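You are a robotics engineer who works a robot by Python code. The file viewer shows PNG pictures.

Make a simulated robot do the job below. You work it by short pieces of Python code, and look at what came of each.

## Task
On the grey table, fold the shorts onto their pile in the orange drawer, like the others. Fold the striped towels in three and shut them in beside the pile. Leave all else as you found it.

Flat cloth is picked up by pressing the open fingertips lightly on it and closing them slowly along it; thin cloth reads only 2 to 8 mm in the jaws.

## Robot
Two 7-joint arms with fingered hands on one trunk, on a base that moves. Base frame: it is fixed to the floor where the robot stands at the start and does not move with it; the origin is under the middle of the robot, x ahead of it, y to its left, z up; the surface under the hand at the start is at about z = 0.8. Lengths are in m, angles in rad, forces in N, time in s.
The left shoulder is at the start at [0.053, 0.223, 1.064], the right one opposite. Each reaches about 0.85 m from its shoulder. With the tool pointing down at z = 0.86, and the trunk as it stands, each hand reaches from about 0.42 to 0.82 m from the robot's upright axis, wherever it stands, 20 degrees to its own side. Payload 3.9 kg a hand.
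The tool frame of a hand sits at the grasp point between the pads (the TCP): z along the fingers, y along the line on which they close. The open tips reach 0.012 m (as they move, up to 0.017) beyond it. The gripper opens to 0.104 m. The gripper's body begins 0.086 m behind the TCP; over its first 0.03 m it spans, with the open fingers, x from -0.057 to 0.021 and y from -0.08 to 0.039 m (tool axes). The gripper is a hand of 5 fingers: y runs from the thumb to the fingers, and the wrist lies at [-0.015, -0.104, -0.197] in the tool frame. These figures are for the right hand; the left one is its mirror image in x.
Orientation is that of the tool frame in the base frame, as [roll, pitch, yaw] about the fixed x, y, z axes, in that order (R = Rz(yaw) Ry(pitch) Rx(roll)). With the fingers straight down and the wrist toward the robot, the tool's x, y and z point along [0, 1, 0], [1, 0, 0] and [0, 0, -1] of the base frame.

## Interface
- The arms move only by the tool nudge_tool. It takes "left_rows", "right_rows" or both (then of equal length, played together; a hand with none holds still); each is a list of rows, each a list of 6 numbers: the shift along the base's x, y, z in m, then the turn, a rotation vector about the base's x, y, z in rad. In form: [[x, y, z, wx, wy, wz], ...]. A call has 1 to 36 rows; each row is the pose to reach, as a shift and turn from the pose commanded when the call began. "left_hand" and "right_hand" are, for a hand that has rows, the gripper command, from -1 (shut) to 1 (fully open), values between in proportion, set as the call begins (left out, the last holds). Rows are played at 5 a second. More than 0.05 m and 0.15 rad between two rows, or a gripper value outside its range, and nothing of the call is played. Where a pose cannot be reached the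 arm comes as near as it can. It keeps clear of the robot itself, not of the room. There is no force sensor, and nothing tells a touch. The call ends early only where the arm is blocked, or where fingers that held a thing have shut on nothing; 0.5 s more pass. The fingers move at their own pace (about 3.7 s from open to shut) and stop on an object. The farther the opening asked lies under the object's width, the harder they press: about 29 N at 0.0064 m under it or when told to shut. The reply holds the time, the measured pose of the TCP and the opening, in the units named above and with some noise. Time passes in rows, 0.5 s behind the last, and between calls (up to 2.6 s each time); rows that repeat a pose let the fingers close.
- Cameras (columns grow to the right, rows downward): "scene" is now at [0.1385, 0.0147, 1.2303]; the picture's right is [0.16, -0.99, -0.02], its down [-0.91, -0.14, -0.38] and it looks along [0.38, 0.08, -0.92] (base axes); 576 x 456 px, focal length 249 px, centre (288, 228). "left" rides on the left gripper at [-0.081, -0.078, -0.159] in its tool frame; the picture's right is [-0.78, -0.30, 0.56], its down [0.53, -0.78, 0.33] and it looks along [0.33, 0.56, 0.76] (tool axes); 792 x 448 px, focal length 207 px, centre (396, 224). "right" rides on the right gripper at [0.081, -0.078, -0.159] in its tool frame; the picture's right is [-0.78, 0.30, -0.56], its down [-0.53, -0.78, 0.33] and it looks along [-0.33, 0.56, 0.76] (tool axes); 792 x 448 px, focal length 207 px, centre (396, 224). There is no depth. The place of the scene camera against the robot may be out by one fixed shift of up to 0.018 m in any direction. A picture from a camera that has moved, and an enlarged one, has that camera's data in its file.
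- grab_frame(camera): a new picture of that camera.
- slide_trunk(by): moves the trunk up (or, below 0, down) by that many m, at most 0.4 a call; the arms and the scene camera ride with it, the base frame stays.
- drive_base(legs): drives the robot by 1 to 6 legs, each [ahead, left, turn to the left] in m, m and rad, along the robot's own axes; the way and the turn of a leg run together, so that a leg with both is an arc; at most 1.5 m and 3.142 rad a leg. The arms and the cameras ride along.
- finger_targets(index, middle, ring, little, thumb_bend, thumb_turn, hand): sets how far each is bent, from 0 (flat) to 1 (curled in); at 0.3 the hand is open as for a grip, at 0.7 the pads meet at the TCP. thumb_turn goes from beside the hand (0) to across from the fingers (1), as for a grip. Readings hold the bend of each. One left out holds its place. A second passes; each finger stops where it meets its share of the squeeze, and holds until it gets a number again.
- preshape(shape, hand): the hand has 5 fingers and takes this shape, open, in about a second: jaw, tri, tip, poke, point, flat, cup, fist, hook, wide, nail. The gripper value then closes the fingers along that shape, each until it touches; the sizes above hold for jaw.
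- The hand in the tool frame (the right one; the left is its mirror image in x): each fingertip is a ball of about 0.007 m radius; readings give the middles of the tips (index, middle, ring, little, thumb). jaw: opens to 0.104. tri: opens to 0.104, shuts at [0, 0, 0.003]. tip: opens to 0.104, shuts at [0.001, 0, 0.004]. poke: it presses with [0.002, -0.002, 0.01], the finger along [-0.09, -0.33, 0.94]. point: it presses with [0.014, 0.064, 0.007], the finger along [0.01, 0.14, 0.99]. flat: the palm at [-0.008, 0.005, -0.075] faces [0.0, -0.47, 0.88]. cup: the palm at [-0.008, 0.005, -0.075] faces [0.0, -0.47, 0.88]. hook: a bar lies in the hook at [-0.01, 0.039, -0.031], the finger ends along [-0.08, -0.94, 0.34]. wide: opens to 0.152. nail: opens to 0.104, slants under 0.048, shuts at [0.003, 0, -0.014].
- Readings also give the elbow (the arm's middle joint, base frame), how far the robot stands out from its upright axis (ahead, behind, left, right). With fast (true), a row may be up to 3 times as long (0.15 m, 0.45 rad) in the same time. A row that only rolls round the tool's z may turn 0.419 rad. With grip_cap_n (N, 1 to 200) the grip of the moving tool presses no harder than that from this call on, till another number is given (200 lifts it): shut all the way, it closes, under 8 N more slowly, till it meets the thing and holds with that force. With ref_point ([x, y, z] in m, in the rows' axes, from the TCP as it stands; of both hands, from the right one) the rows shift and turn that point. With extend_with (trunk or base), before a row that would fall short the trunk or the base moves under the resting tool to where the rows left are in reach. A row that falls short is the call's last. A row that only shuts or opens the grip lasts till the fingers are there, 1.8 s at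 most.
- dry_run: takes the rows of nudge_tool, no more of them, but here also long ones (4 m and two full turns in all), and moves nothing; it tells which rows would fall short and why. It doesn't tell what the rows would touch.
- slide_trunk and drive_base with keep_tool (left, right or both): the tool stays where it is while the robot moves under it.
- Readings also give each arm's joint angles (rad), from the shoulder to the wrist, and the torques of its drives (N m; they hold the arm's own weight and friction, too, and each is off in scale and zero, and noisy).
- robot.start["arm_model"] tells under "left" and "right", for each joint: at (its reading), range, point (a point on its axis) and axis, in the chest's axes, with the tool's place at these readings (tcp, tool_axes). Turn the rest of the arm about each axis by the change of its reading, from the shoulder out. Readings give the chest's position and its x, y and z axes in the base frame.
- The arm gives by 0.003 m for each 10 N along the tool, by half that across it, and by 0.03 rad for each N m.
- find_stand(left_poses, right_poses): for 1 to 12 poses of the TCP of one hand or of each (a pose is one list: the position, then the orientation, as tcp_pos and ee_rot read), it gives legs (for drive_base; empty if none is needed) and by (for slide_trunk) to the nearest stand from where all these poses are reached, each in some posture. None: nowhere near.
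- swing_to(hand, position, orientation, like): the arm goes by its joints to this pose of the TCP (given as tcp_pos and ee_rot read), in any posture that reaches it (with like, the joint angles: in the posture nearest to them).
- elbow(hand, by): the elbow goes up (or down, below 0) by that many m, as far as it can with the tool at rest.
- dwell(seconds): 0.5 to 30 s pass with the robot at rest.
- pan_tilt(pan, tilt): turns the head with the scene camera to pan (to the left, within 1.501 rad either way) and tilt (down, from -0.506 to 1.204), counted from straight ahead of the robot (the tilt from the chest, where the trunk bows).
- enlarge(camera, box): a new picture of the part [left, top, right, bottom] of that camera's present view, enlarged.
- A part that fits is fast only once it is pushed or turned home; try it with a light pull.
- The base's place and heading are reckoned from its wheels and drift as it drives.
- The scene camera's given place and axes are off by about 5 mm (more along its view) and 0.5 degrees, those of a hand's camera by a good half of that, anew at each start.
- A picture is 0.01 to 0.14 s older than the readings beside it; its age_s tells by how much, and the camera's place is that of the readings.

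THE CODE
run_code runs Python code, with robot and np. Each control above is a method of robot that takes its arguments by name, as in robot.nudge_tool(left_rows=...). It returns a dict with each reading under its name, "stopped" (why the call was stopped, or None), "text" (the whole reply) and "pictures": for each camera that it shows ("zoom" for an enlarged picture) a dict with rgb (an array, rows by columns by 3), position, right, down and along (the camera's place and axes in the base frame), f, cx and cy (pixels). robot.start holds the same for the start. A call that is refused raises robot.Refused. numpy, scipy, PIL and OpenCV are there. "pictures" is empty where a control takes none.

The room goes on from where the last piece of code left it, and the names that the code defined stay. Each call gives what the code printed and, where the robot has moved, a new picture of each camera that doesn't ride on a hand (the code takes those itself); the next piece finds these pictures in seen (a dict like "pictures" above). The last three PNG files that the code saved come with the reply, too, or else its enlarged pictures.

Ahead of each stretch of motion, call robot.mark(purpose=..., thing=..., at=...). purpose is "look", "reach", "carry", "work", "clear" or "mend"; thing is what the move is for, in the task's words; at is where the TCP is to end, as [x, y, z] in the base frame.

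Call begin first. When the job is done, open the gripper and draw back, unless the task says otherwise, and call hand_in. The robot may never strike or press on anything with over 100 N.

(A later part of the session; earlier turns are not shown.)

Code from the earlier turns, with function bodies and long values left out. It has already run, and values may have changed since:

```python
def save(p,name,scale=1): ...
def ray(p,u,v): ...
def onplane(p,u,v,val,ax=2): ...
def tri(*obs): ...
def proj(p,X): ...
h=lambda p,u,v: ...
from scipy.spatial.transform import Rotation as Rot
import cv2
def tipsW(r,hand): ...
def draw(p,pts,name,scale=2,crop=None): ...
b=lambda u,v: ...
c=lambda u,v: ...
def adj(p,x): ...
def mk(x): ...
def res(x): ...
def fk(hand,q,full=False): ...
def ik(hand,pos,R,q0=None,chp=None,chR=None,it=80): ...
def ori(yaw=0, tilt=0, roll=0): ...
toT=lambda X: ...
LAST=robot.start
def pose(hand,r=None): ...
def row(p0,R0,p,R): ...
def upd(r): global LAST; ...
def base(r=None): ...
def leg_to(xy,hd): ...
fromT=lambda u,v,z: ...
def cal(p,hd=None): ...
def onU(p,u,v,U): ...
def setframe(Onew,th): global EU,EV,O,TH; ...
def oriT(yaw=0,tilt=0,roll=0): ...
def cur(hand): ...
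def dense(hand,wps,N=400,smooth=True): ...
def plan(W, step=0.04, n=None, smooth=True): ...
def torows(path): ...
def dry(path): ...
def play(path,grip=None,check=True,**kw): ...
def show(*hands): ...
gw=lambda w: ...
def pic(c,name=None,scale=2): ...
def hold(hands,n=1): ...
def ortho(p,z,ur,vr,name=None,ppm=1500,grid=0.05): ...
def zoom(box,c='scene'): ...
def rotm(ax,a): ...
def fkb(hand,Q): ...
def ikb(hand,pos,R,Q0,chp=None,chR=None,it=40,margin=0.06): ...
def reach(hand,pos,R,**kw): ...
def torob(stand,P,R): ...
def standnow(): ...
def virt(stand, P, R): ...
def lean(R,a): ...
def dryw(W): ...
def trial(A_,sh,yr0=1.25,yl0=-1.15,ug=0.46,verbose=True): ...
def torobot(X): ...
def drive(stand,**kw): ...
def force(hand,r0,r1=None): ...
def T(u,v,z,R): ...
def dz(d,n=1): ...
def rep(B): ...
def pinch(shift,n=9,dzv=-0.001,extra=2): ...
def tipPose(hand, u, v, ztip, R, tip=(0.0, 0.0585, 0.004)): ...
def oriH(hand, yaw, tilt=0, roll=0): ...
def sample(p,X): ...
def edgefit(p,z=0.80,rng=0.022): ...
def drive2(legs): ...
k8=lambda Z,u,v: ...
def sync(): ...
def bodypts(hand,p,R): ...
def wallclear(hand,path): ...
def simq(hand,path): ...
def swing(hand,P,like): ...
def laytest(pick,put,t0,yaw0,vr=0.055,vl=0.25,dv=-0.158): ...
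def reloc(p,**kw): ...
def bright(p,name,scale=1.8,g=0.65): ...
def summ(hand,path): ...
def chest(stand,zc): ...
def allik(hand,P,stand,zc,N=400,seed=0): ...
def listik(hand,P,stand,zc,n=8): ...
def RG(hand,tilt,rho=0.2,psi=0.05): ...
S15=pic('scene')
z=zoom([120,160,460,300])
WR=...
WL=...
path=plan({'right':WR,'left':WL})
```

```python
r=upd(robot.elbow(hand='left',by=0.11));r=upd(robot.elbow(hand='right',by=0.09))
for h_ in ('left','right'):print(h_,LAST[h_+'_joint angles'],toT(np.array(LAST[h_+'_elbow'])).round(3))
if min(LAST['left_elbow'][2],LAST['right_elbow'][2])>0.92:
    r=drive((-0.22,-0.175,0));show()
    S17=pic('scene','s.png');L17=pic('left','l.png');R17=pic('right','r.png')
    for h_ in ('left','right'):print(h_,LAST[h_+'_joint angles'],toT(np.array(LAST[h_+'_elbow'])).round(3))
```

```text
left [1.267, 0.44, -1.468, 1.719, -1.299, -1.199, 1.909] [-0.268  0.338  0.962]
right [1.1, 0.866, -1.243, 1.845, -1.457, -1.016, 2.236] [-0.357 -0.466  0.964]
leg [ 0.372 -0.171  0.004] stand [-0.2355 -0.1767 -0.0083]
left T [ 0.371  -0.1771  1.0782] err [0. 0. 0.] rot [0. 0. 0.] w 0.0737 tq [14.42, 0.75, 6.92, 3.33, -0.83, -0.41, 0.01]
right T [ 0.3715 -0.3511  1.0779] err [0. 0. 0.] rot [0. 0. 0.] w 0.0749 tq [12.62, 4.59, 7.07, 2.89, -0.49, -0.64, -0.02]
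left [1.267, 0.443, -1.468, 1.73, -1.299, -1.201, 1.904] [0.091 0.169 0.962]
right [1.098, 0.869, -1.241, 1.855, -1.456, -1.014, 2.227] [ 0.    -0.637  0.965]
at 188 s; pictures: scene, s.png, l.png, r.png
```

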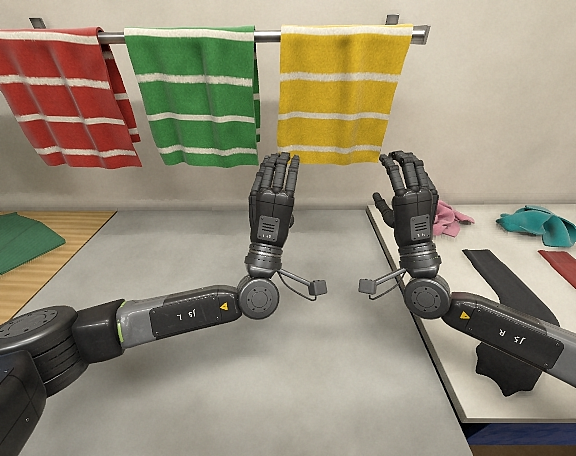

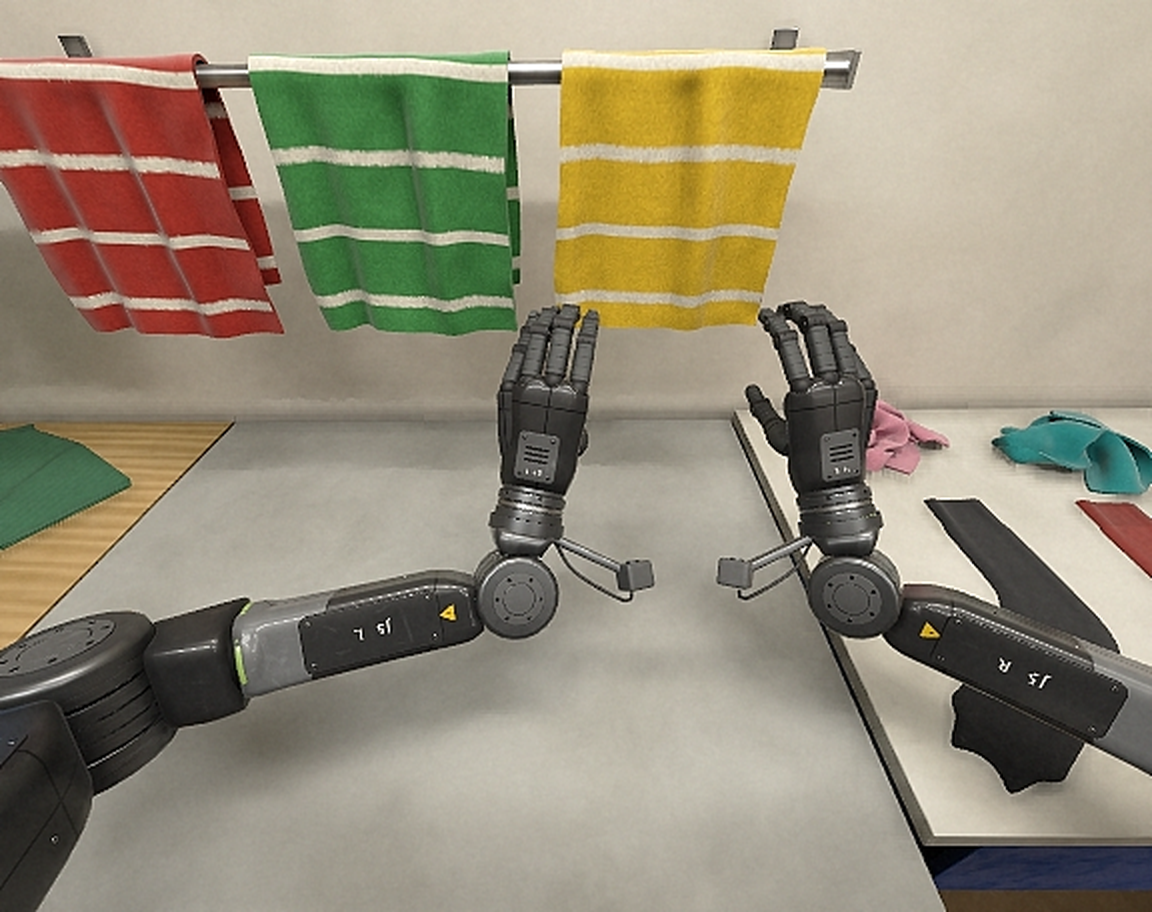

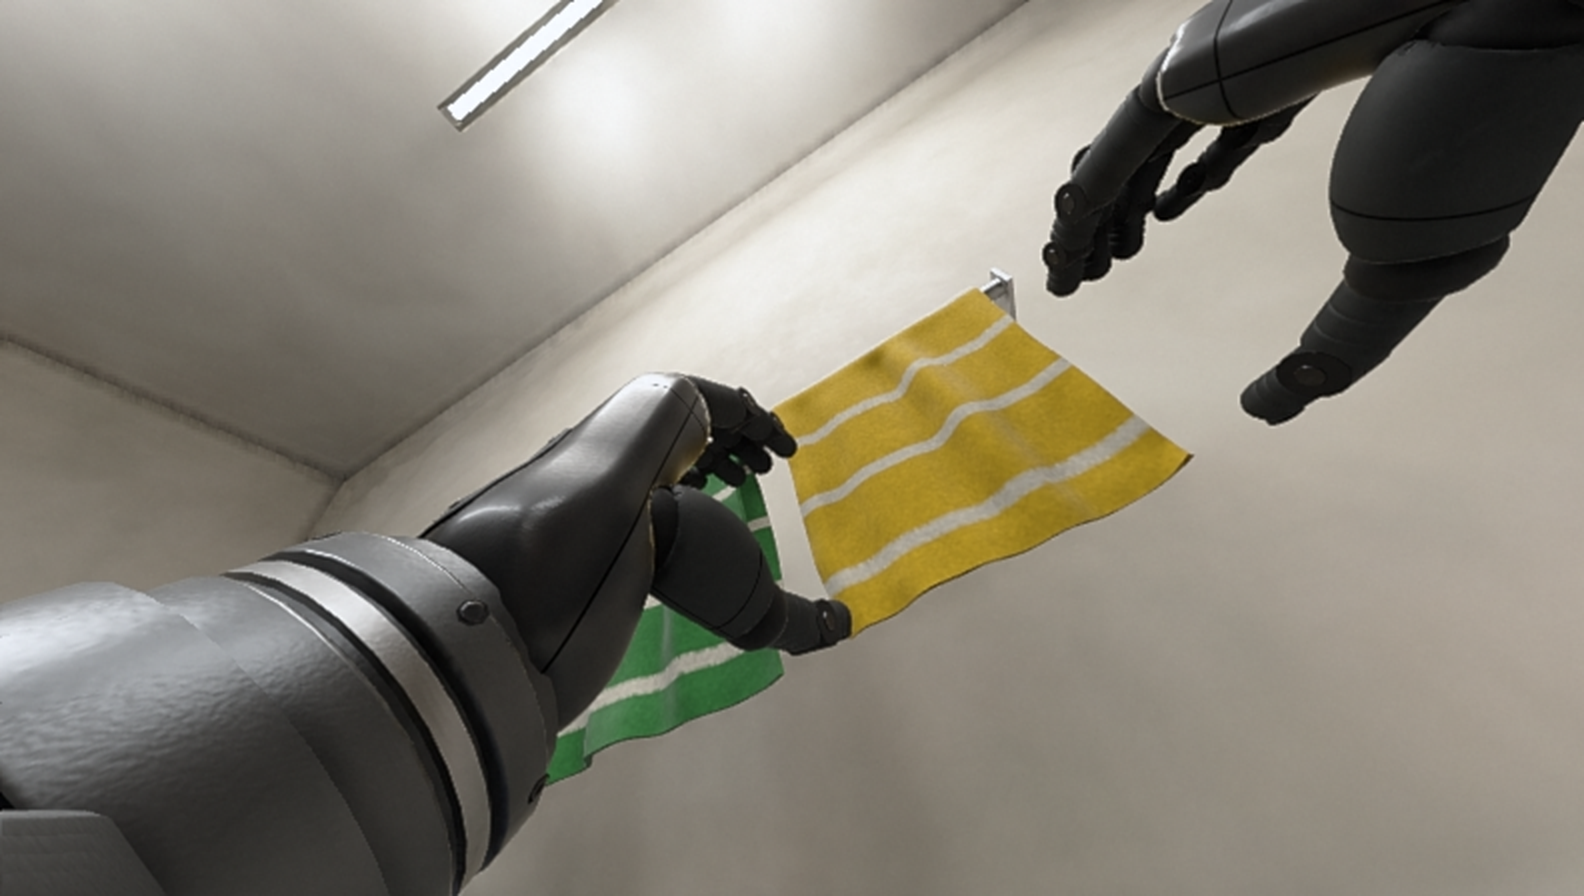

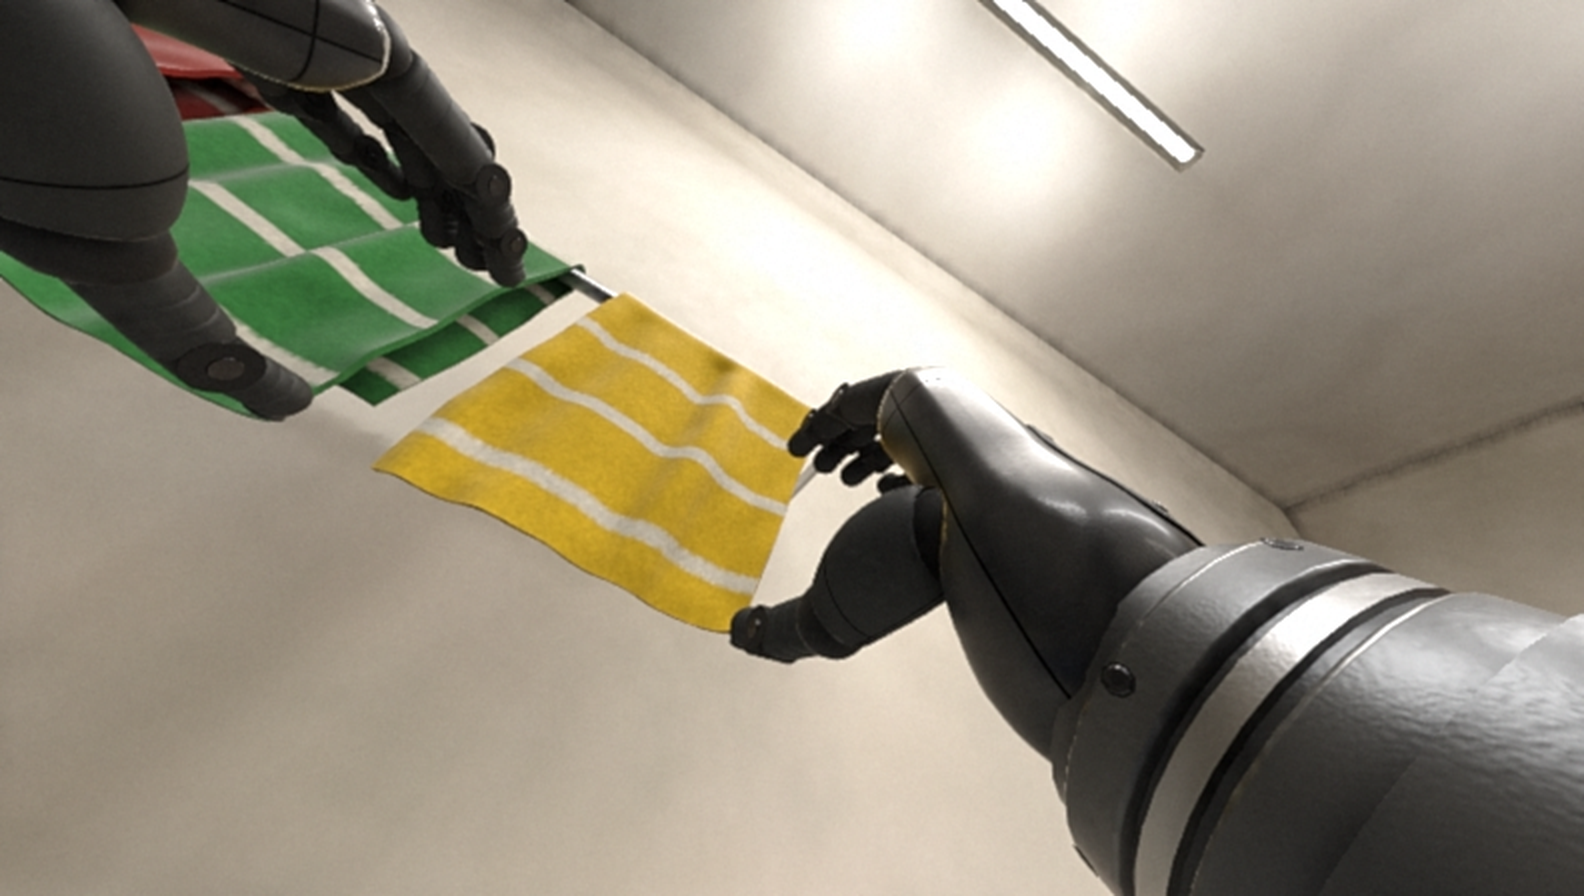

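```python
for nm,o in {'rc':[h(S17,757,323),h(L17,1193,457)],'lc':[h(R17,373,467),h(L17,853,637)],'topL':[h(S17,563,62),h(R17,622,296)],'topR':[h(S17,826,58),h(L17,977,290)],
 'gbackR':[h(S17,519,285),h(R17,375,405)],'gfrontR':[h(S17,517,331),h(L17,783,675)]}.items():
    X,e=tri(*o);print(nm,toT(X).round(4),e)
def cmask(p,col):
    hsv=cv2.cvtColor(np.ascontiguousarray(p['rgb']),cv2.COLOR_RGB2HSV).astype(int);H,S_,V=hsv[...,0],hsv[...,1],hsv[...,2]
    m={'y':(H>15)&(H<35)&(S_>130)&(V>60),'g':(H>45)&(H<85)&(S_>80)&(V>35),'r':((H<7)|(H>170))&(S_>110)&(V>45)}[col]
    return m
def proj(p,X):
    d=np.array(X)-np.array(p['position']);z_=d@np.array(p['along'])
    return np.stack([p['cx']+p['f']*(d@np.array(p['right']))/z_,p['cy']+p['f']*(d@np.array(p['down']))/z_],-1)
def lowedge(ps,col,vs,u0=0.49):
    # for each v: the (u,z) whose pictures lie on the towel's lower outline in all views
    out=[]
    ms=[cv2.GaussianBlur(cmask(p,col).astype(np.float32),(0,0),0.6) for p in ps]
    from scipy.ndimage import map_coordinates
    us=np.arange(u0-0.04,u0+0.04,0.001);zs=np.arange(1.02,1.11,0.0005)
    for v in vs:
        Z=[]
        for p,m in zip(ps,ms):
            X=np.array([[fromT(u,v,z) for z in zs] for u in us]);q=proj(p,X)
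            s=map_coordinates(m,[q[...,1]-0.5,q[...,0]-0.5],order=1)>0.5
            Z.append([zs[np.argmax(a)] if a.any() else np.nan for a in s])
        Z=np.array(Z)
        res=[]
        for k_ in range(1,len(ps)):
            d=np.abs(Z[k_]-Z[0])
            if np.isfinite(d).any(): i=np.nanargmin(d);res.append((round(us[i],3),round(Z[0,i],4),round(d[i],4)))
            else: res.append(None)
        print('v %.3f'%v,[tuple(map(float,a)) if a else None for a in res])
lowedge([S17,L17,R17],'y',np.arange(-0.16,-0.39,-0.015))
```

```text
rc [ 0.4838 -0.38    1.0696] [0.0009, 0.0009]
lc [ 0.4696 -0.159   1.056 ] [0.0016, 0.0016]
topL [ 0.4922 -0.157   1.3067] [0.0038, 0.0038]
topR [ 0.4946 -0.394   1.3099] [0.0005, 0.0005]
gbackR [ 0.5121 -0.1037  1.1045] [0.0015, 0.0015]
gfrontR [ 0.4851 -0.102   1.0608] [0.0003, 0.0003]
v -0.160 [(0.53, 1.0885, 0.008), (0.53, 1.0885, 0.0135)]
v -0.175 [(0.487, 1.0655, 0.0005), (0.493, 1.063, 0.0005)]
v -0.190 [(0.512, 1.0745, 0.0), (0.514, 1.0735, 0.0)]
v -0.205 [(0.482, 1.067, 0.0), (0.487, 1.065, 0.0005)]
v -0.220 [(0.479, 1.0665, 0.0), (0.485, 1.064, 0.0)]
v -0.235 [(0.48, 1.066, 0.0), (0.486, 1.0635, 0.0)]
v -0.250 [(0.479, 1.066, 0.0005), (0.485, 1.0635, 0.0005)]
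v -0.265 [(0.483, 1.0645, 0.0), (0.489, 1.062, 0.0005)]
v -0.280 [(0.484, 1.064, 0.0), (0.49, 1.0615, 0.0005)]
v -0.295 [(0.48, 1.063, 0.0), (0.486, 1.0605, 0.0)]
v -0.310 [(0.482, 1.0625, 0.0005), (0.487, 1.06, 0.0005)]
v -0.325 [(0.489, 1.064, 0.0005), (0.496, 1.061, 0.0)]
v -0.340 [(0.489, 1.064, 0.0), (0.496, 1.061, 0.0)]
v -0.355 [(0.49, 1.066, 0.0005), (0.497, 1.063, 0.0005)]
v -0.370 [(0.483, 1.068, 0.0005), (0.467, 1.073, 0.0)]
v -0.385 [(0.495, 1.074, 0.0005), (0.517, 1.052, 0.0445)]
at 188 s; pictures: none, as the robot has not moved
```

```python
def thumbPose(hand,u,v,z,R,w): return T(*(np.array([u,v,z])-R@np.array([0,-(w/2+0.0075),0.003])),R)
TT=2.06
E={'left':(0.487,-0.182,1.063),'right':(0.492,-0.352,1.064)}
def railW(E,TT):
    return {h_:[thumbPose(h_,e[0]-0.04,e[1],e[2]-0.026,RG(h_,TT-0.06),0.075),thumbPose(h_,e[0]+0.027,e[1],e[2]-0.016,RG(h_,TT),0.075)] for h_,e in E.items()}
W=railW(E,TT);path=plan(W,step=0.025);print(len(path['left']),dry(path))
for h_ in path: print(summ(h_,path[h_]))
fin={h_:[thumbPose(h_,e[0]+0.027,e[1],e[2]+0.005,RG(h_,TT),0.06),thumbPose(h_,e[0]+0.01,e[1],e[2]+0.022,RG(h_,TT),0.0)] for h_,e in E.items()}
print(dryw({h_:W[h_]+fin[h_] for h_ in W}))
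for h_ in path: print(summ(h_,path[h_]+fin[h_]))
```

```text
6 every row is in reach
('err 0.0000', 'qmin', array([ 1.27,  0.06, -1.54,  0.7 , -1.68, -1.35,  2.01]), 'qmax', array([ 1.37,  0.41, -1.48,  1.6 , -1.41, -1.22,  2.6 ]), 'elbow zmin 0.961', 'wrist zmin 0.904', 'qend', array([ 1.37,  0.06, -1.54,  0.7 , -1.68, -1.35,  2.6 ]))
('err 0.0000', 'qmin', array([ 1.11,  0.41, -1.32,  0.87, -1.91, -1.28,  2.33]), 'qmax', array([ 1.29,  0.8 , -1.25,  1.72, -1.58, -1.05,  2.83]), 'elbow zmin 0.952', 'wrist zmin 0.905', 'qend', array([ 1.29,  0.41, -1.32,  0.87, -1.91, -1.28,  2.83]))
every row is in reach
('err 0.0000', 'qmin', array([ 1.27,  0.06, -1.54,  0.7 , -1.68, -1.35,  2.01]), 'qmax', array([ 1.4 ,  0.41, -1.48,  1.6 , -1.41, -1.22,  2.6 ]), 'elbow zmin 0.961', 'wrist zmin 0.904', 'qend', array([ 1.38,  0.07, -1.54,  0.71, -1.68, -1.35,  2.59]))
('err 0.0000', 'qmin', array([ 1.11,  0.41, -1.32,  0.87, -1.91, -1.28,  2.33]), 'qmax', array([ 1.31,  0.8 , -1.25,  1.72, -1.58, -1.05,  2.83]), 'elbow zmin 0.952', 'wrist zmin 0.905', 'qend', array([ 1.3 ,  0.42, -1.32,  0.88, -1.9 , -1.27,  2.83]))
at 188 s; pictures: scene
```

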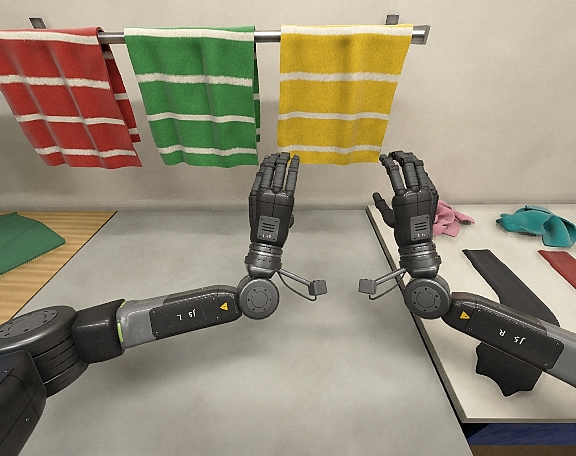

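```python
r=play(path);show()
for h_ in ('left','right'):print(h_,LAST[h_+'_joint angles'],toT(np.array(LAST[h_+'_elbow'])).round(3),np.array([toT(t) for t in tipsW(LAST,h_)]).round(3).tolist())
L18=pic('left');R18=pic('right');bright(L18,'l.png',1.8,0.8);bright(R18,'r.png',1.8,0.8)
```

```text
left T [ 0.4898 -0.183   1.0856] err [-0.0004  0.0007  0.0003] rot [ 0.    -0.002 -0.002] w 0.0737 tq [18.81, -0.64, 4.45, 1.63, -0.21, -0.35, 0.1]
right T [ 0.4933 -0.3498  1.0882] err [-0.0018  0.0008  0.0019] rot [ 0.002  0.003 -0.003] w 0.0749 tq [18.0, 2.11, 5.12, 1.65, -0.08, -0.64, 0.06]
left [1.37, 0.049, -1.525, 0.688, -1.698, -1.347, 2.604] [0.124 0.043 0.982] [[0.471, -0.192, 1.127], [0.474, -0.175, 1.128], [0.473, -0.158, 1.129], [0.461, -0.14, 1.127], [0.513, -0.182, 1.048]]
right [1.283, 0.426, -1.307, 0.892, -1.909, -1.267, 2.822] [ 0.093 -0.518  0.969] [[0.476, -0.341, 1.128], [0.477, -0.358, 1.131], [0.476, -0.375, 1.132], [0.469, -0.391, 1.126], [0.517, -0.351, 1.049]]
at 191 s; pictures: scene, l.png, r.png
```

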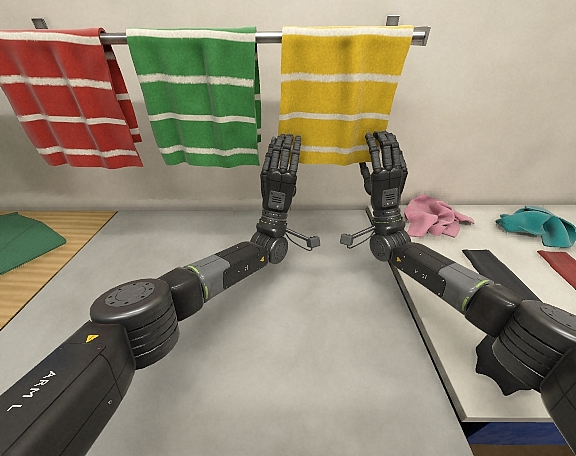

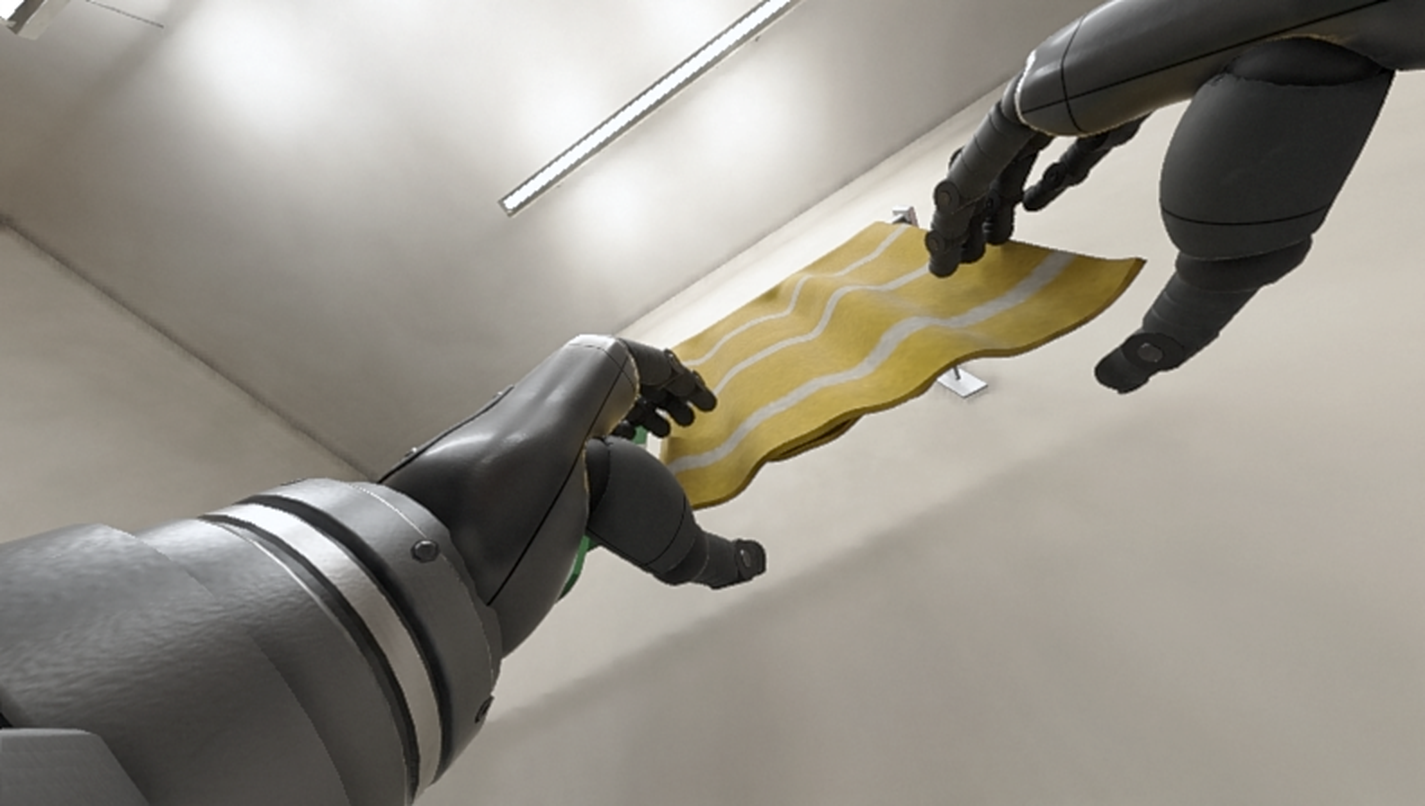

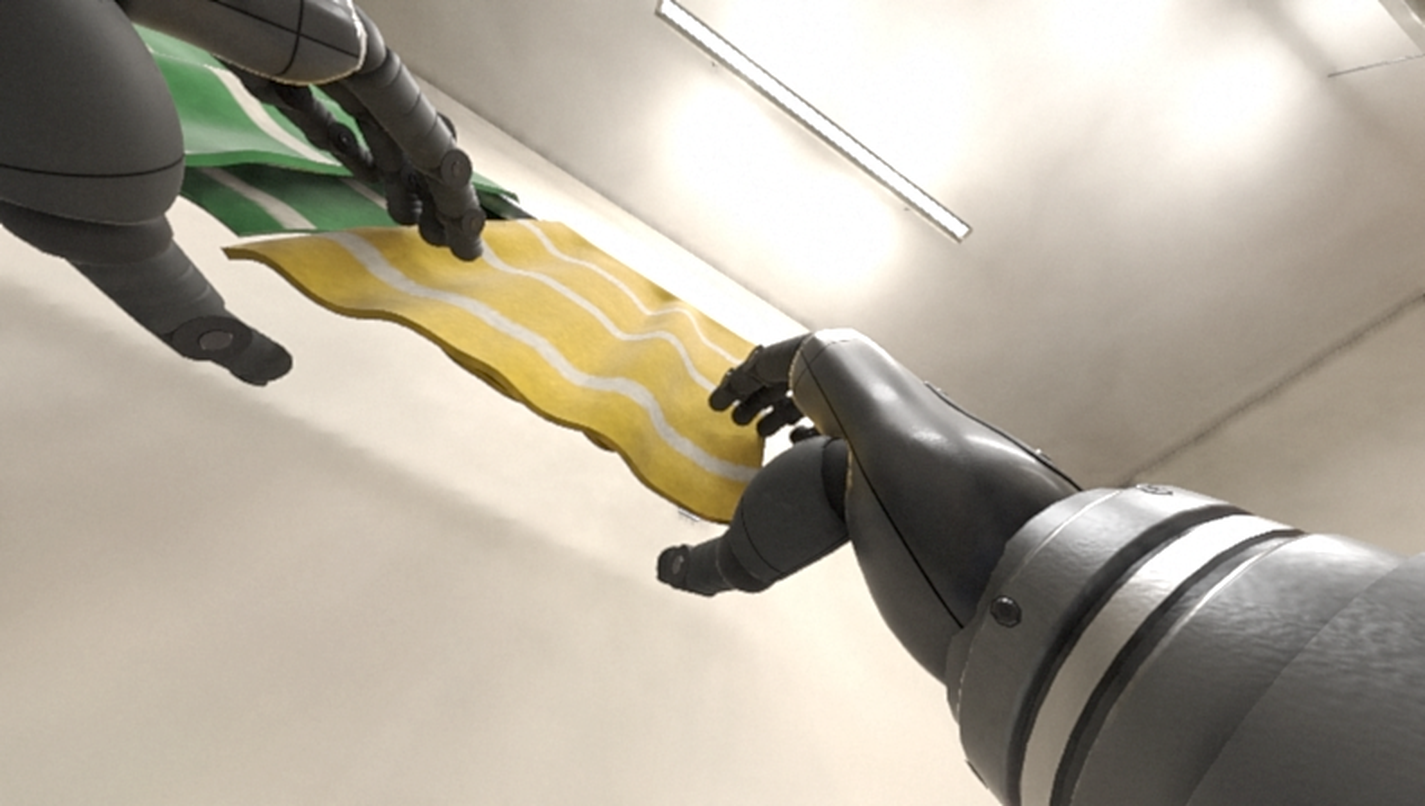

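```python
S18=pic('scene');lowedge([S18,L18,R18],'y',[-0.215,-0.25,-0.28,-0.31])
def railclose(E,TT,n=16):
    path={}
    for h_,e in E.items():
        path[h_]=[]
        for i in range(1,n+1):
            du=np.interp(i,[0,4,9],[0.027,0.026,0.010]);dz_=np.interp(i,[0,4,9],[-0.016,0.008,0.024]);w=max(0.002,0.075-0.0056*i)
            path[h_].append(thumbPose(h_,e[0]+du,e[1],e[2]+dz_,RG(h_,TT),w))
    return path
r=play(railclose(E,TT),{'left':-1,'right':-1});show()
for h_ in ('left','right'):print(h_,LAST[h_+'_bend'],LAST[h_+'_fingertips'])
L19=pic('left');R19=pic('right');bright(L19,'l.png',1.8,0.8);bright(R19,'r.png',1.8,0.8)
z=zoom([240,70,440,230]);save(z,'z.png',1.6)
```

```text
v -0.215 [(0.482, 1.066, 0.0), (0.484, 1.065, 0.0)]
v -0.250 [(0.483, 1.065, 0.0005), (0.489, 1.0625, 0.0005)]
v -0.280 [(0.486, 1.0625, 0.0), (0.489, 1.062, 0.0005)]
v -0.310 [(0.486, 1.061, 0.001), (0.488, 1.0605, 0.0005)]
left T [ 0.4888 -0.1805  1.0941] err [-0.0014  0.0015  0.001 ] rot [ 0.    -0.002 -0.002] w 0.0 tq [18.71, -0.73, 4.78, 2.04, -0.19, -0.38, 0.03]
right T [ 0.4935 -0.3512  1.0961] err [-0.0017  0.0012  0.002 ] rot [ 0.002  0.003 -0.002] w 0.0 tq [17.97, 2.83, 4.9, 1.9, -0.01, -0.57, -0.02]
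left [0.7, 0.72, 0.72, 0.72, 0.71, 1.0] [[-0.0062, 0.0034, 0.0041], [0.0116, -0.0006, 0.0043], [0.0275, -0.0003, 0.0002], [0.043, 0.0019, -0.0121], [-0.0005, -0.0078, 0.0033]]
right [0.7, 0.71, 0.72, 0.72, 0.7, 1.0] [[0.0059, 0.0031, 0.0035], [-0.0141, 0.004, 0.004], [-0.0282, 0.0001, -0.0001], [-0.0428, 0.0007, -0.0117], [-0.0038, -0.0066, 0.0035]]
at 195 s; pictures: scene, l.png, r.png, z.png
```

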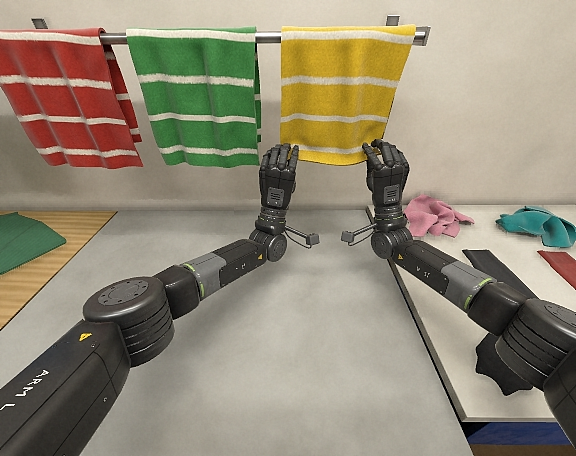

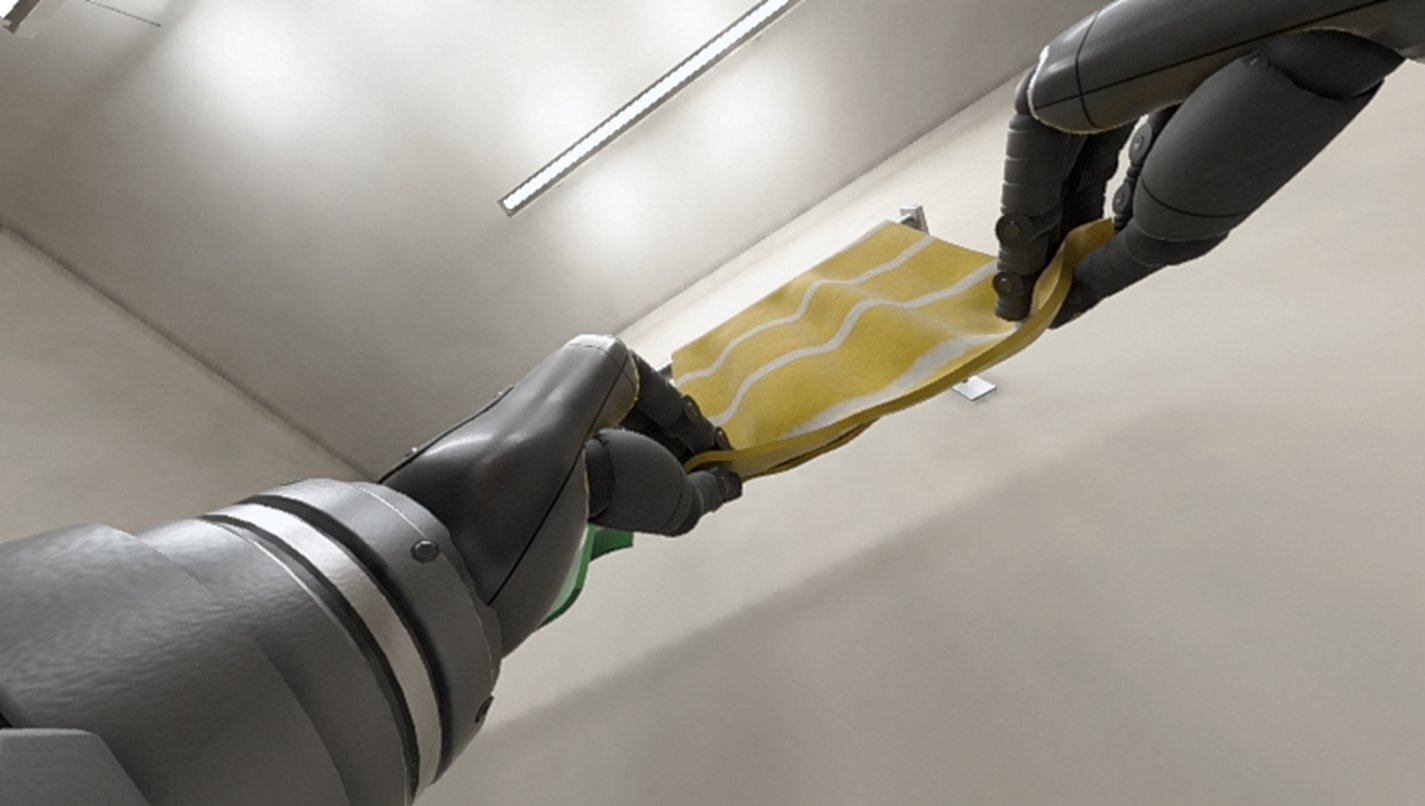

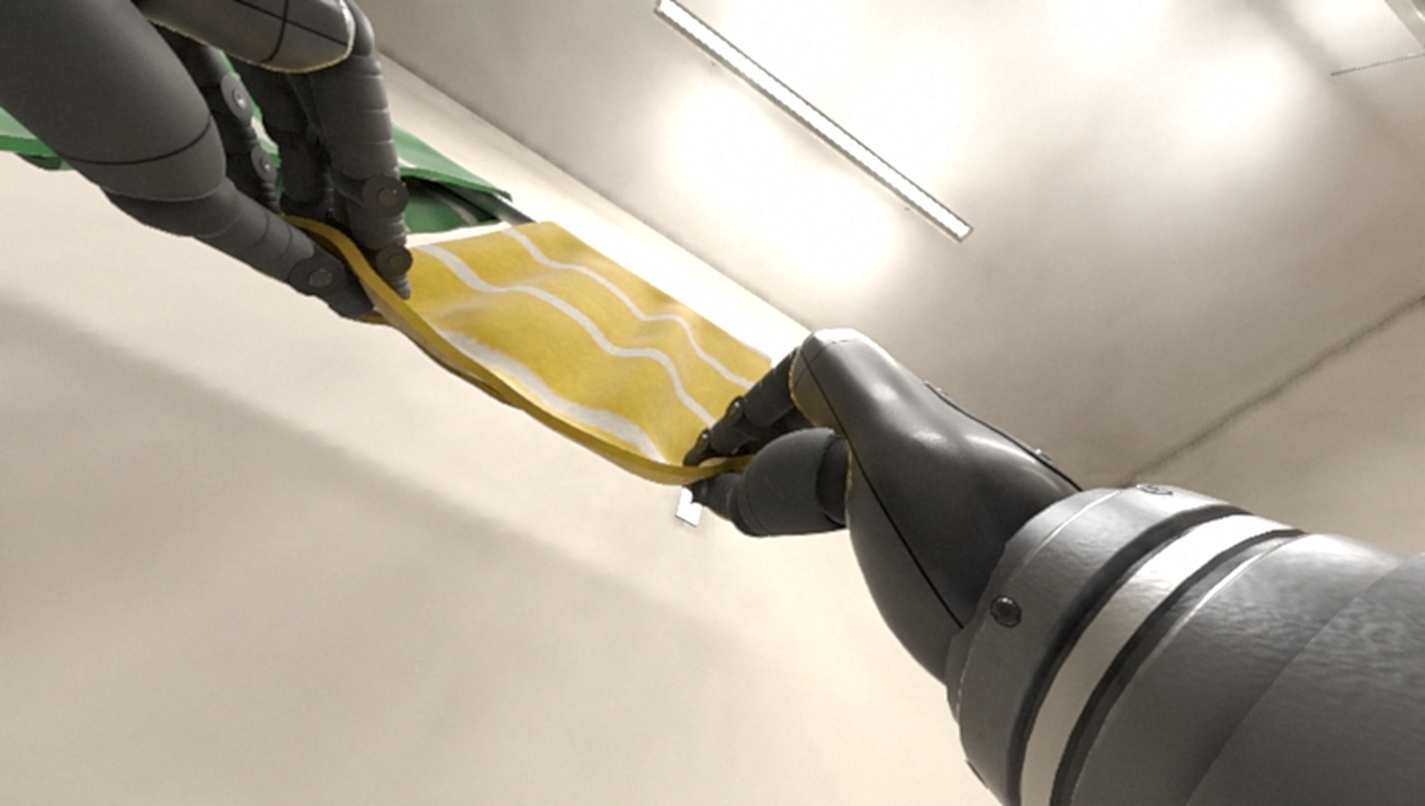

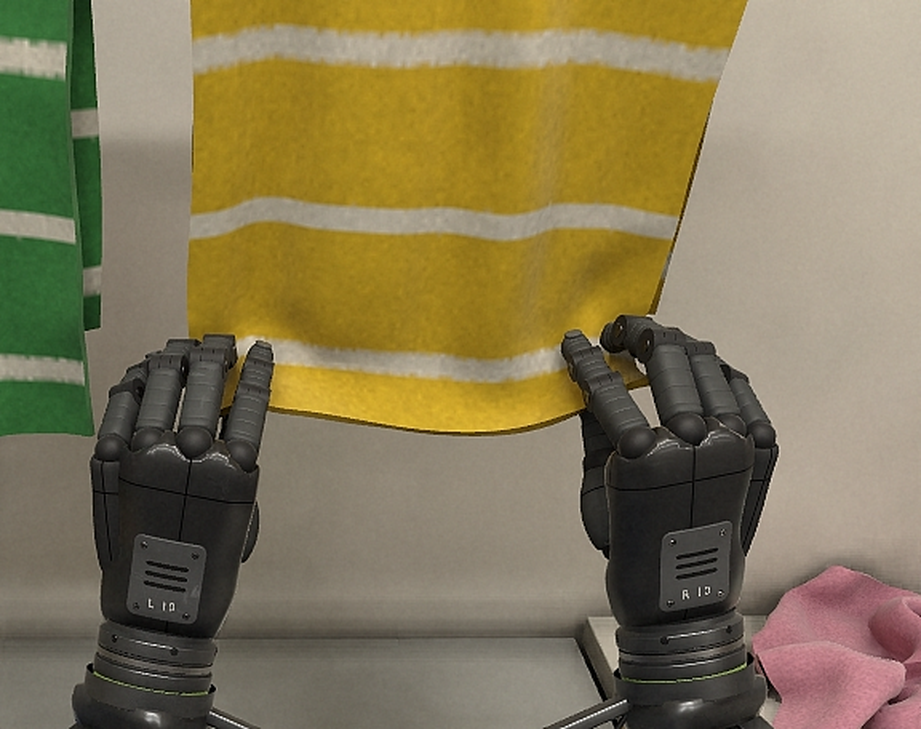

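```python
VC=-0.267;HS=0.085
def two(u,z,tilt,vc=None,hs=None,rho=0.2,psi=0.05):
    vc=VC if vc is None else vc;hs=HS if hs is None else hs
    return {'left':T(u,vc+hs,z,RG('left',tilt,rho,psi)),'right':T(u,vc-hs,z,RG('right',tilt,rho,psi))}
def seq(*L): return {h_:[a[h_] for a in L] for h_ in ('left','right')}
def joints():
    for h_ in ('left','right'):print(h_,LAST[h_+'_joint angles'],'elbow',toT(np.array(LAST[h_+'_elbow'])).round(3))
robot.mark(purpose='carry',thing='striped towel (yellow)',at=list(map(float,fromT(0.18,VC,1.48))))
r=drive2([[-0.125,0,0]]);show()
path=plan(seq(two(0.28,1.22,1.65),two(0.18,1.48,1.1,hs=0.087)));print(len(path['left']),dry(path))
for h_ in path: print(summ(h_,path[h_]))
```

```text
stand [-0.3567 -0.1689 -0.0073]
left T [ 0.3672 -0.1808  1.0935] err [0. 0. 0.] rot [0. 0. 0.] w 0.0 tq [18.2, -1.23, 4.55, 2.01, -0.26, -0.5, 0.02]
right T [ 0.3716 -0.3523  1.0954] err [0. 0. 0.] rot [0. 0. 0.] w 0.0 tq [18.73, 1.55, 5.17, 1.83, -0.05, -0.61, 0.08]
11 every row is in reach
('err 0.0000', 'qmin', array([ 1.39,  0.19, -1.45,  1.13, -1.56, -1.39,  0.87]), 'qmax', array([ 2.21,  0.39, -0.87,  1.86,  0.51, -0.98,  2.33]), 'elbow zmin 0.990', 'wrist zmin 0.959', 'qend', array([ 2.21,  0.19, -0.87,  1.43,  0.51, -1.39,  0.87]))
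('err 0.0000', 'qmin', array([ 1.26,  0.59, -1.24,  1.27, -1.77, -1.08,  0.83]), 'qmax', array([ 2.39,  0.92, -1.04,  1.99,  0.96, -0.71,  2.62]), 'elbow zmin 0.975', 'wrist zmin 0.960', 'qend', array([ 2.39,  0.72, -1.17,  1.56,  0.96, -1.08,  0.83]))
at 197 s; pictures: scene
```

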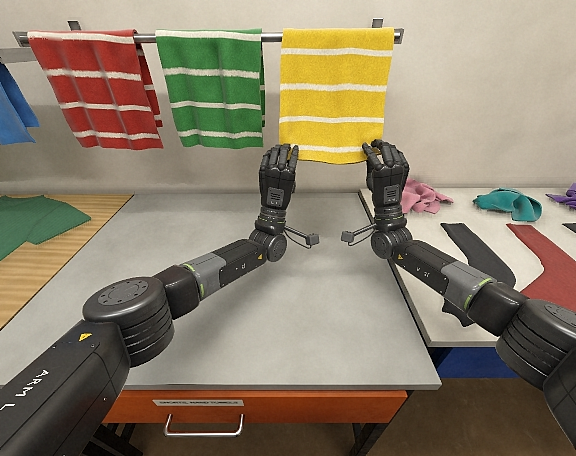

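```python
S20=pic('scene');reloc(S20);show()
path=plan(seq(two(0.28,1.22,1.65),two(0.18,1.48,1.1,hs=0.087)),step=0.035)
r=play(path);show();joints()
L19=pic('left');bright(L19,'l.png',1.4,0.8)
```

```text
front n 28 du -0.0047 slope 0.0052 left 14 0.0035 right 15 -0.0001
stand [-0.351  -0.1755 -0.002 ]
left T [ 0.3729 -0.1836  1.0935] err [0. 0. 0.] rot [0. 0. 0.] w 0.0 tq [18.2, -1.23, 4.55, 2.01, -0.26, -0.5, 0.02]
right T [ 0.3782 -0.355   1.0954] err [0. 0. 0.] rot [0. 0. 0.] w 0.0 tq [18.73, 1.55, 5.17, 1.83, -0.05, -0.61, 0.08]
left T [ 0.1789 -0.1794  1.4807] err [-0.001   0.0008  0.0007] rot [ 0.005 -0.004 -0.002] w 0.0 tq [12.82, 1.41, 4.79, -1.0, -1.04, 0.68, 0.04]
right T [ 0.1799 -0.3545  1.4806] err [-0.0001 -0.0005  0.0006] rot [-0.    -0.002  0.002] w 0.0 tq [10.97, -2.21, 4.71, -2.89, -0.82, 0.82, 0.01]
left [2.232, 0.213, -0.892, 1.447, 0.541, -1.384, 0.878] elbow [-0.033  0.096  1.263]
right [2.379, 0.719, -1.143, 1.573, 0.948, -1.105, 0.834] elbow [-0.111 -0.607  1.256]
at 202 s; pictures: scene, l.png
```

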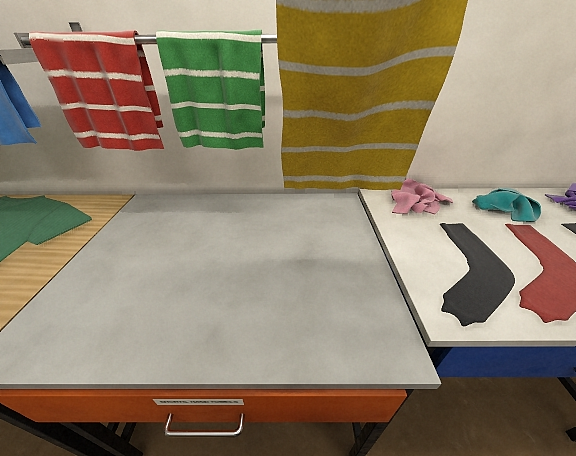

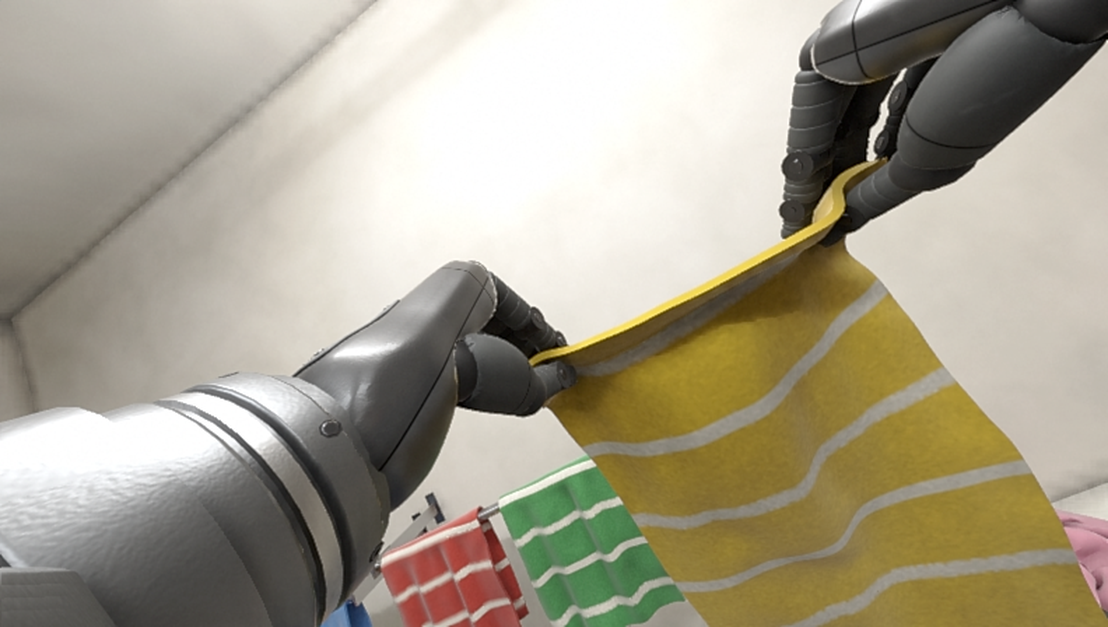

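```python
S21=pic('scene','s.png');R21=pic('right','r.png',1.4)
print(S21.get('age_s'))
m=cmask(S21,'y');ys,xs=np.nonzero(m[:, 270:420]);
for x in (290,320,350,380):
    y=np.nonzero(m[:,x])[0].max()+1
    print(x,y,[toT(onU(S21,x,y,U)).round(3).tolist() for U in (0.18,0.2,0.24)])
```

```text
0.025
290 455 [[0.18, -0.179, -0.67], [0.2, -0.179, -0.776], [0.24, -0.18, -0.988]]
320 456 [[0.18, -0.359, -0.695], [0.2, -0.369, -0.802], [0.24, -0.389, -1.017]]
350 224 [[0.18, -0.287, 1.028], [0.2, -0.293, 1.013], [0.24, -0.305, 0.984]]
380 454 [[0.18, -0.709, -0.649], [0.2, -0.737, -0.754], [0.24, -0.795, -0.964]]
at 205 s; pictures: s.png, r.png
```

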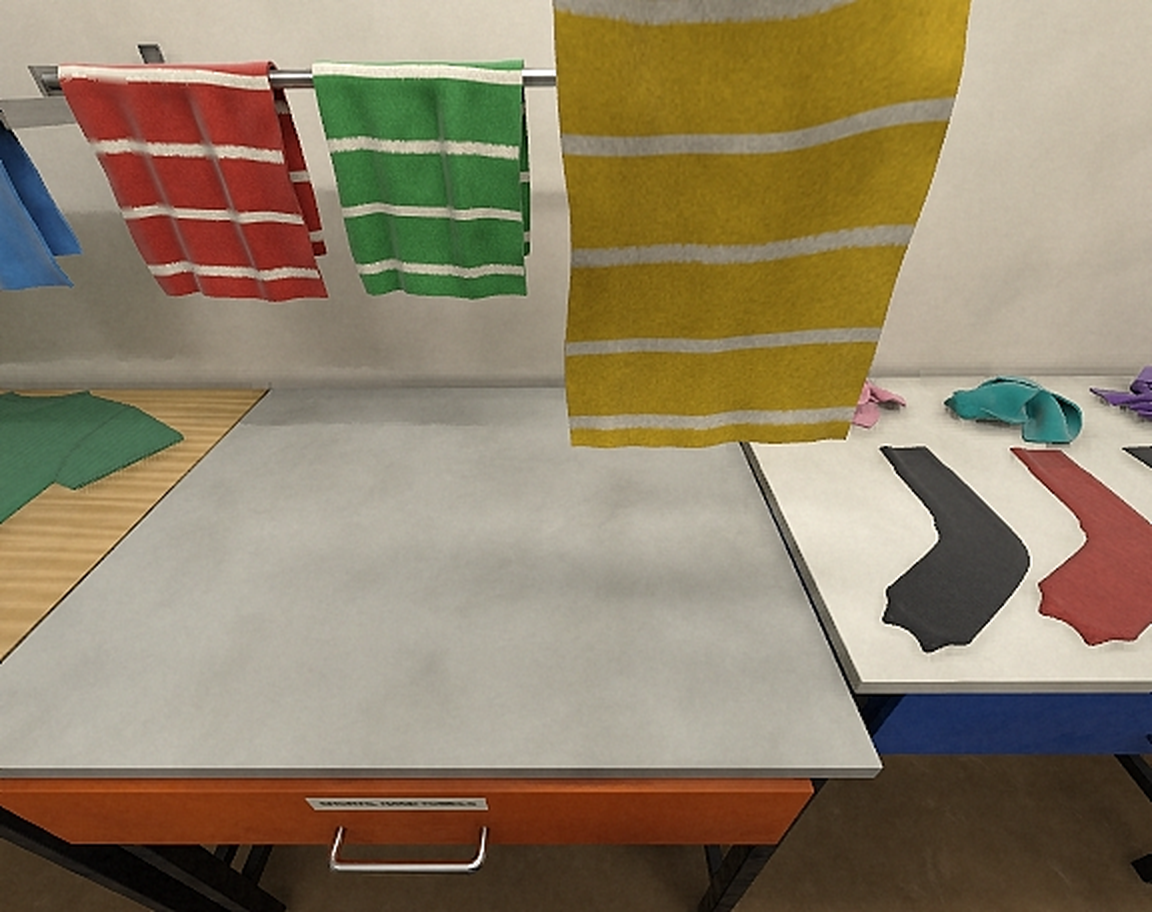

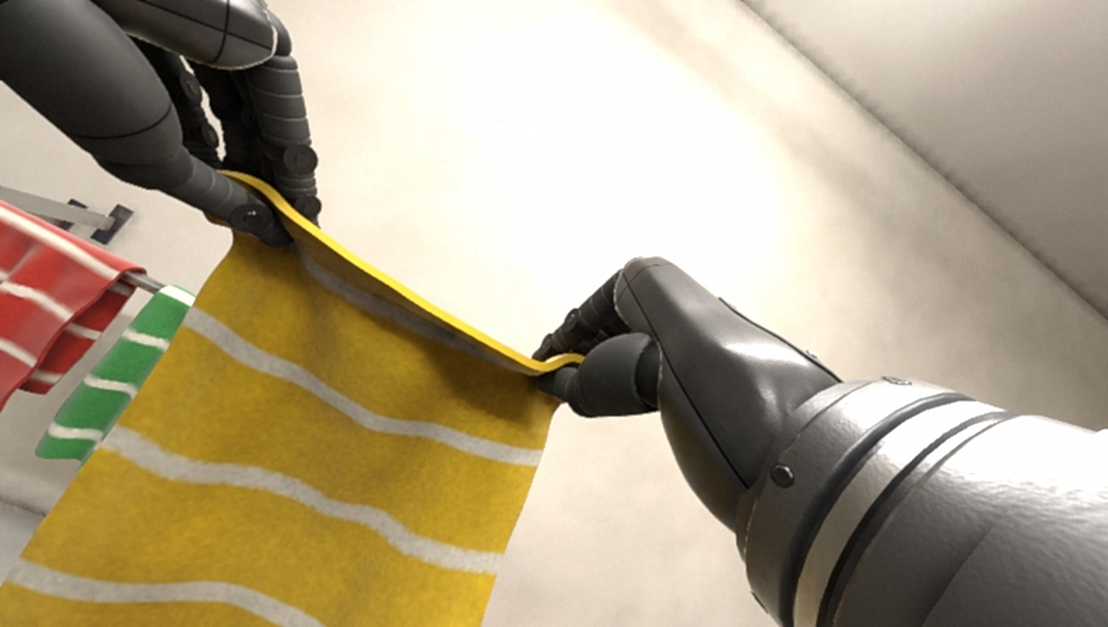

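```python
from scipy.interpolate import CubicSpline
def timed(K,**kw):
    # K: [(t,u,z,tilt),...] from the present pose; both hands, smooth start and stop
    K=np.array(K,float);cs=CubicSpline(K[:,0],K[:,1:],bc_type='clamped');n=int(round(K[-1,0]*5))
    return seq(*[two(*cs(t),**kw) for t in np.arange(1,n+1)/5])
def chk(path):
    for h_,w in path.items():
        P=np.array([cur(h_)[0]]+[a[0] for a in w]);Rs=Rot.from_matrix([cur(h_)[1]]+[a[1] for a in w])
        print(h_,len(w),'step %.3f rot %.3f'%(np.linalg.norm(np.diff(P,axis=0),axis=1).max(),(Rs[1:]*Rs[:-1].inv()).magnitude().max()),summ(h_,w))
    print(dry(path))
HS=0.087
K=[(0,0.18,1.48,1.1),(2.2,0.375,1.295,1.0),(3.0,0.325,1.235,0.92),(4.0,0.21,1.125,0.65),(5.6,0.065,0.985,0.25)]
path=timed(K);chk(path);print(np.array([toT(a[0])[[0,2]] for a in path['left']]).round(3).tolist())
```

```text
left 28 step 0.036 rot 0.070 ('err 0.0000', 'qmin', array([ 1.4 ,  0.2 , -1.07,  1.2 ,  0.3 , -1.95,  0.88]), 'qmax', array([ 2.22,  0.39, -0.89,  2.35,  0.64, -0.94,  1.48]), 'elbow zmin 1.005', 'wrist zmin 1.144', 'qend', array([ 1.4 ,  0.36, -1.07,  2.35,  0.64, -1.95,  1.48]))
right 28 step 0.036 rot 0.070 ('err 0.0065', 'qmin', array([ 1.74,  0.63, -1.33,  1.34,  0.61, -1.31,  0.84]), 'qmax', array([ 2.37,  1.16, -1.15,  2.49,  1.  , -0.7 ,  1.38]), 'elbow zmin 1.096', 'wrist zmin 1.147', 'qend', array([ 1.74,  1.16, -1.33,  2.49,  1.  , -1.31,  1.38]))
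right hand would fall short: row 28 (row 28: joint 4 at its end (1 is at the shoulder); short by 0.006 m and 0.0 rad; the last pose is in reach with the trunk moved by -0.05 m; with extend_with the robot looks for a place from which the rows are in reach)
[[0.184, 1.477], [0.197, 1.469], [0.215, 1.456], [0.238, 1.44], [0.263, 1.421], [0.29, 1.4], [0.315, 1.378], [0.338, 1.356], [0.357, 1.334], [0.37, 1.313], [0.375, 1.295], [0.371, 1.279], [0.361, 1.265], [0.344, 1.251], [0.325, 1.235], [0.304, 1.217], [0.282, 1.196], [0.259, 1.174], [0.235, 1.15], [0.21, 1.125], [0.184, 1.1], [0.159, 1.075], [0.134, 1.051], [0.112, 1.03], [0.093, 1.012], [0.078, 0.997], [0.068, 0.988], [0.065, 0.985]]
at 208 s; pictures: scene
```

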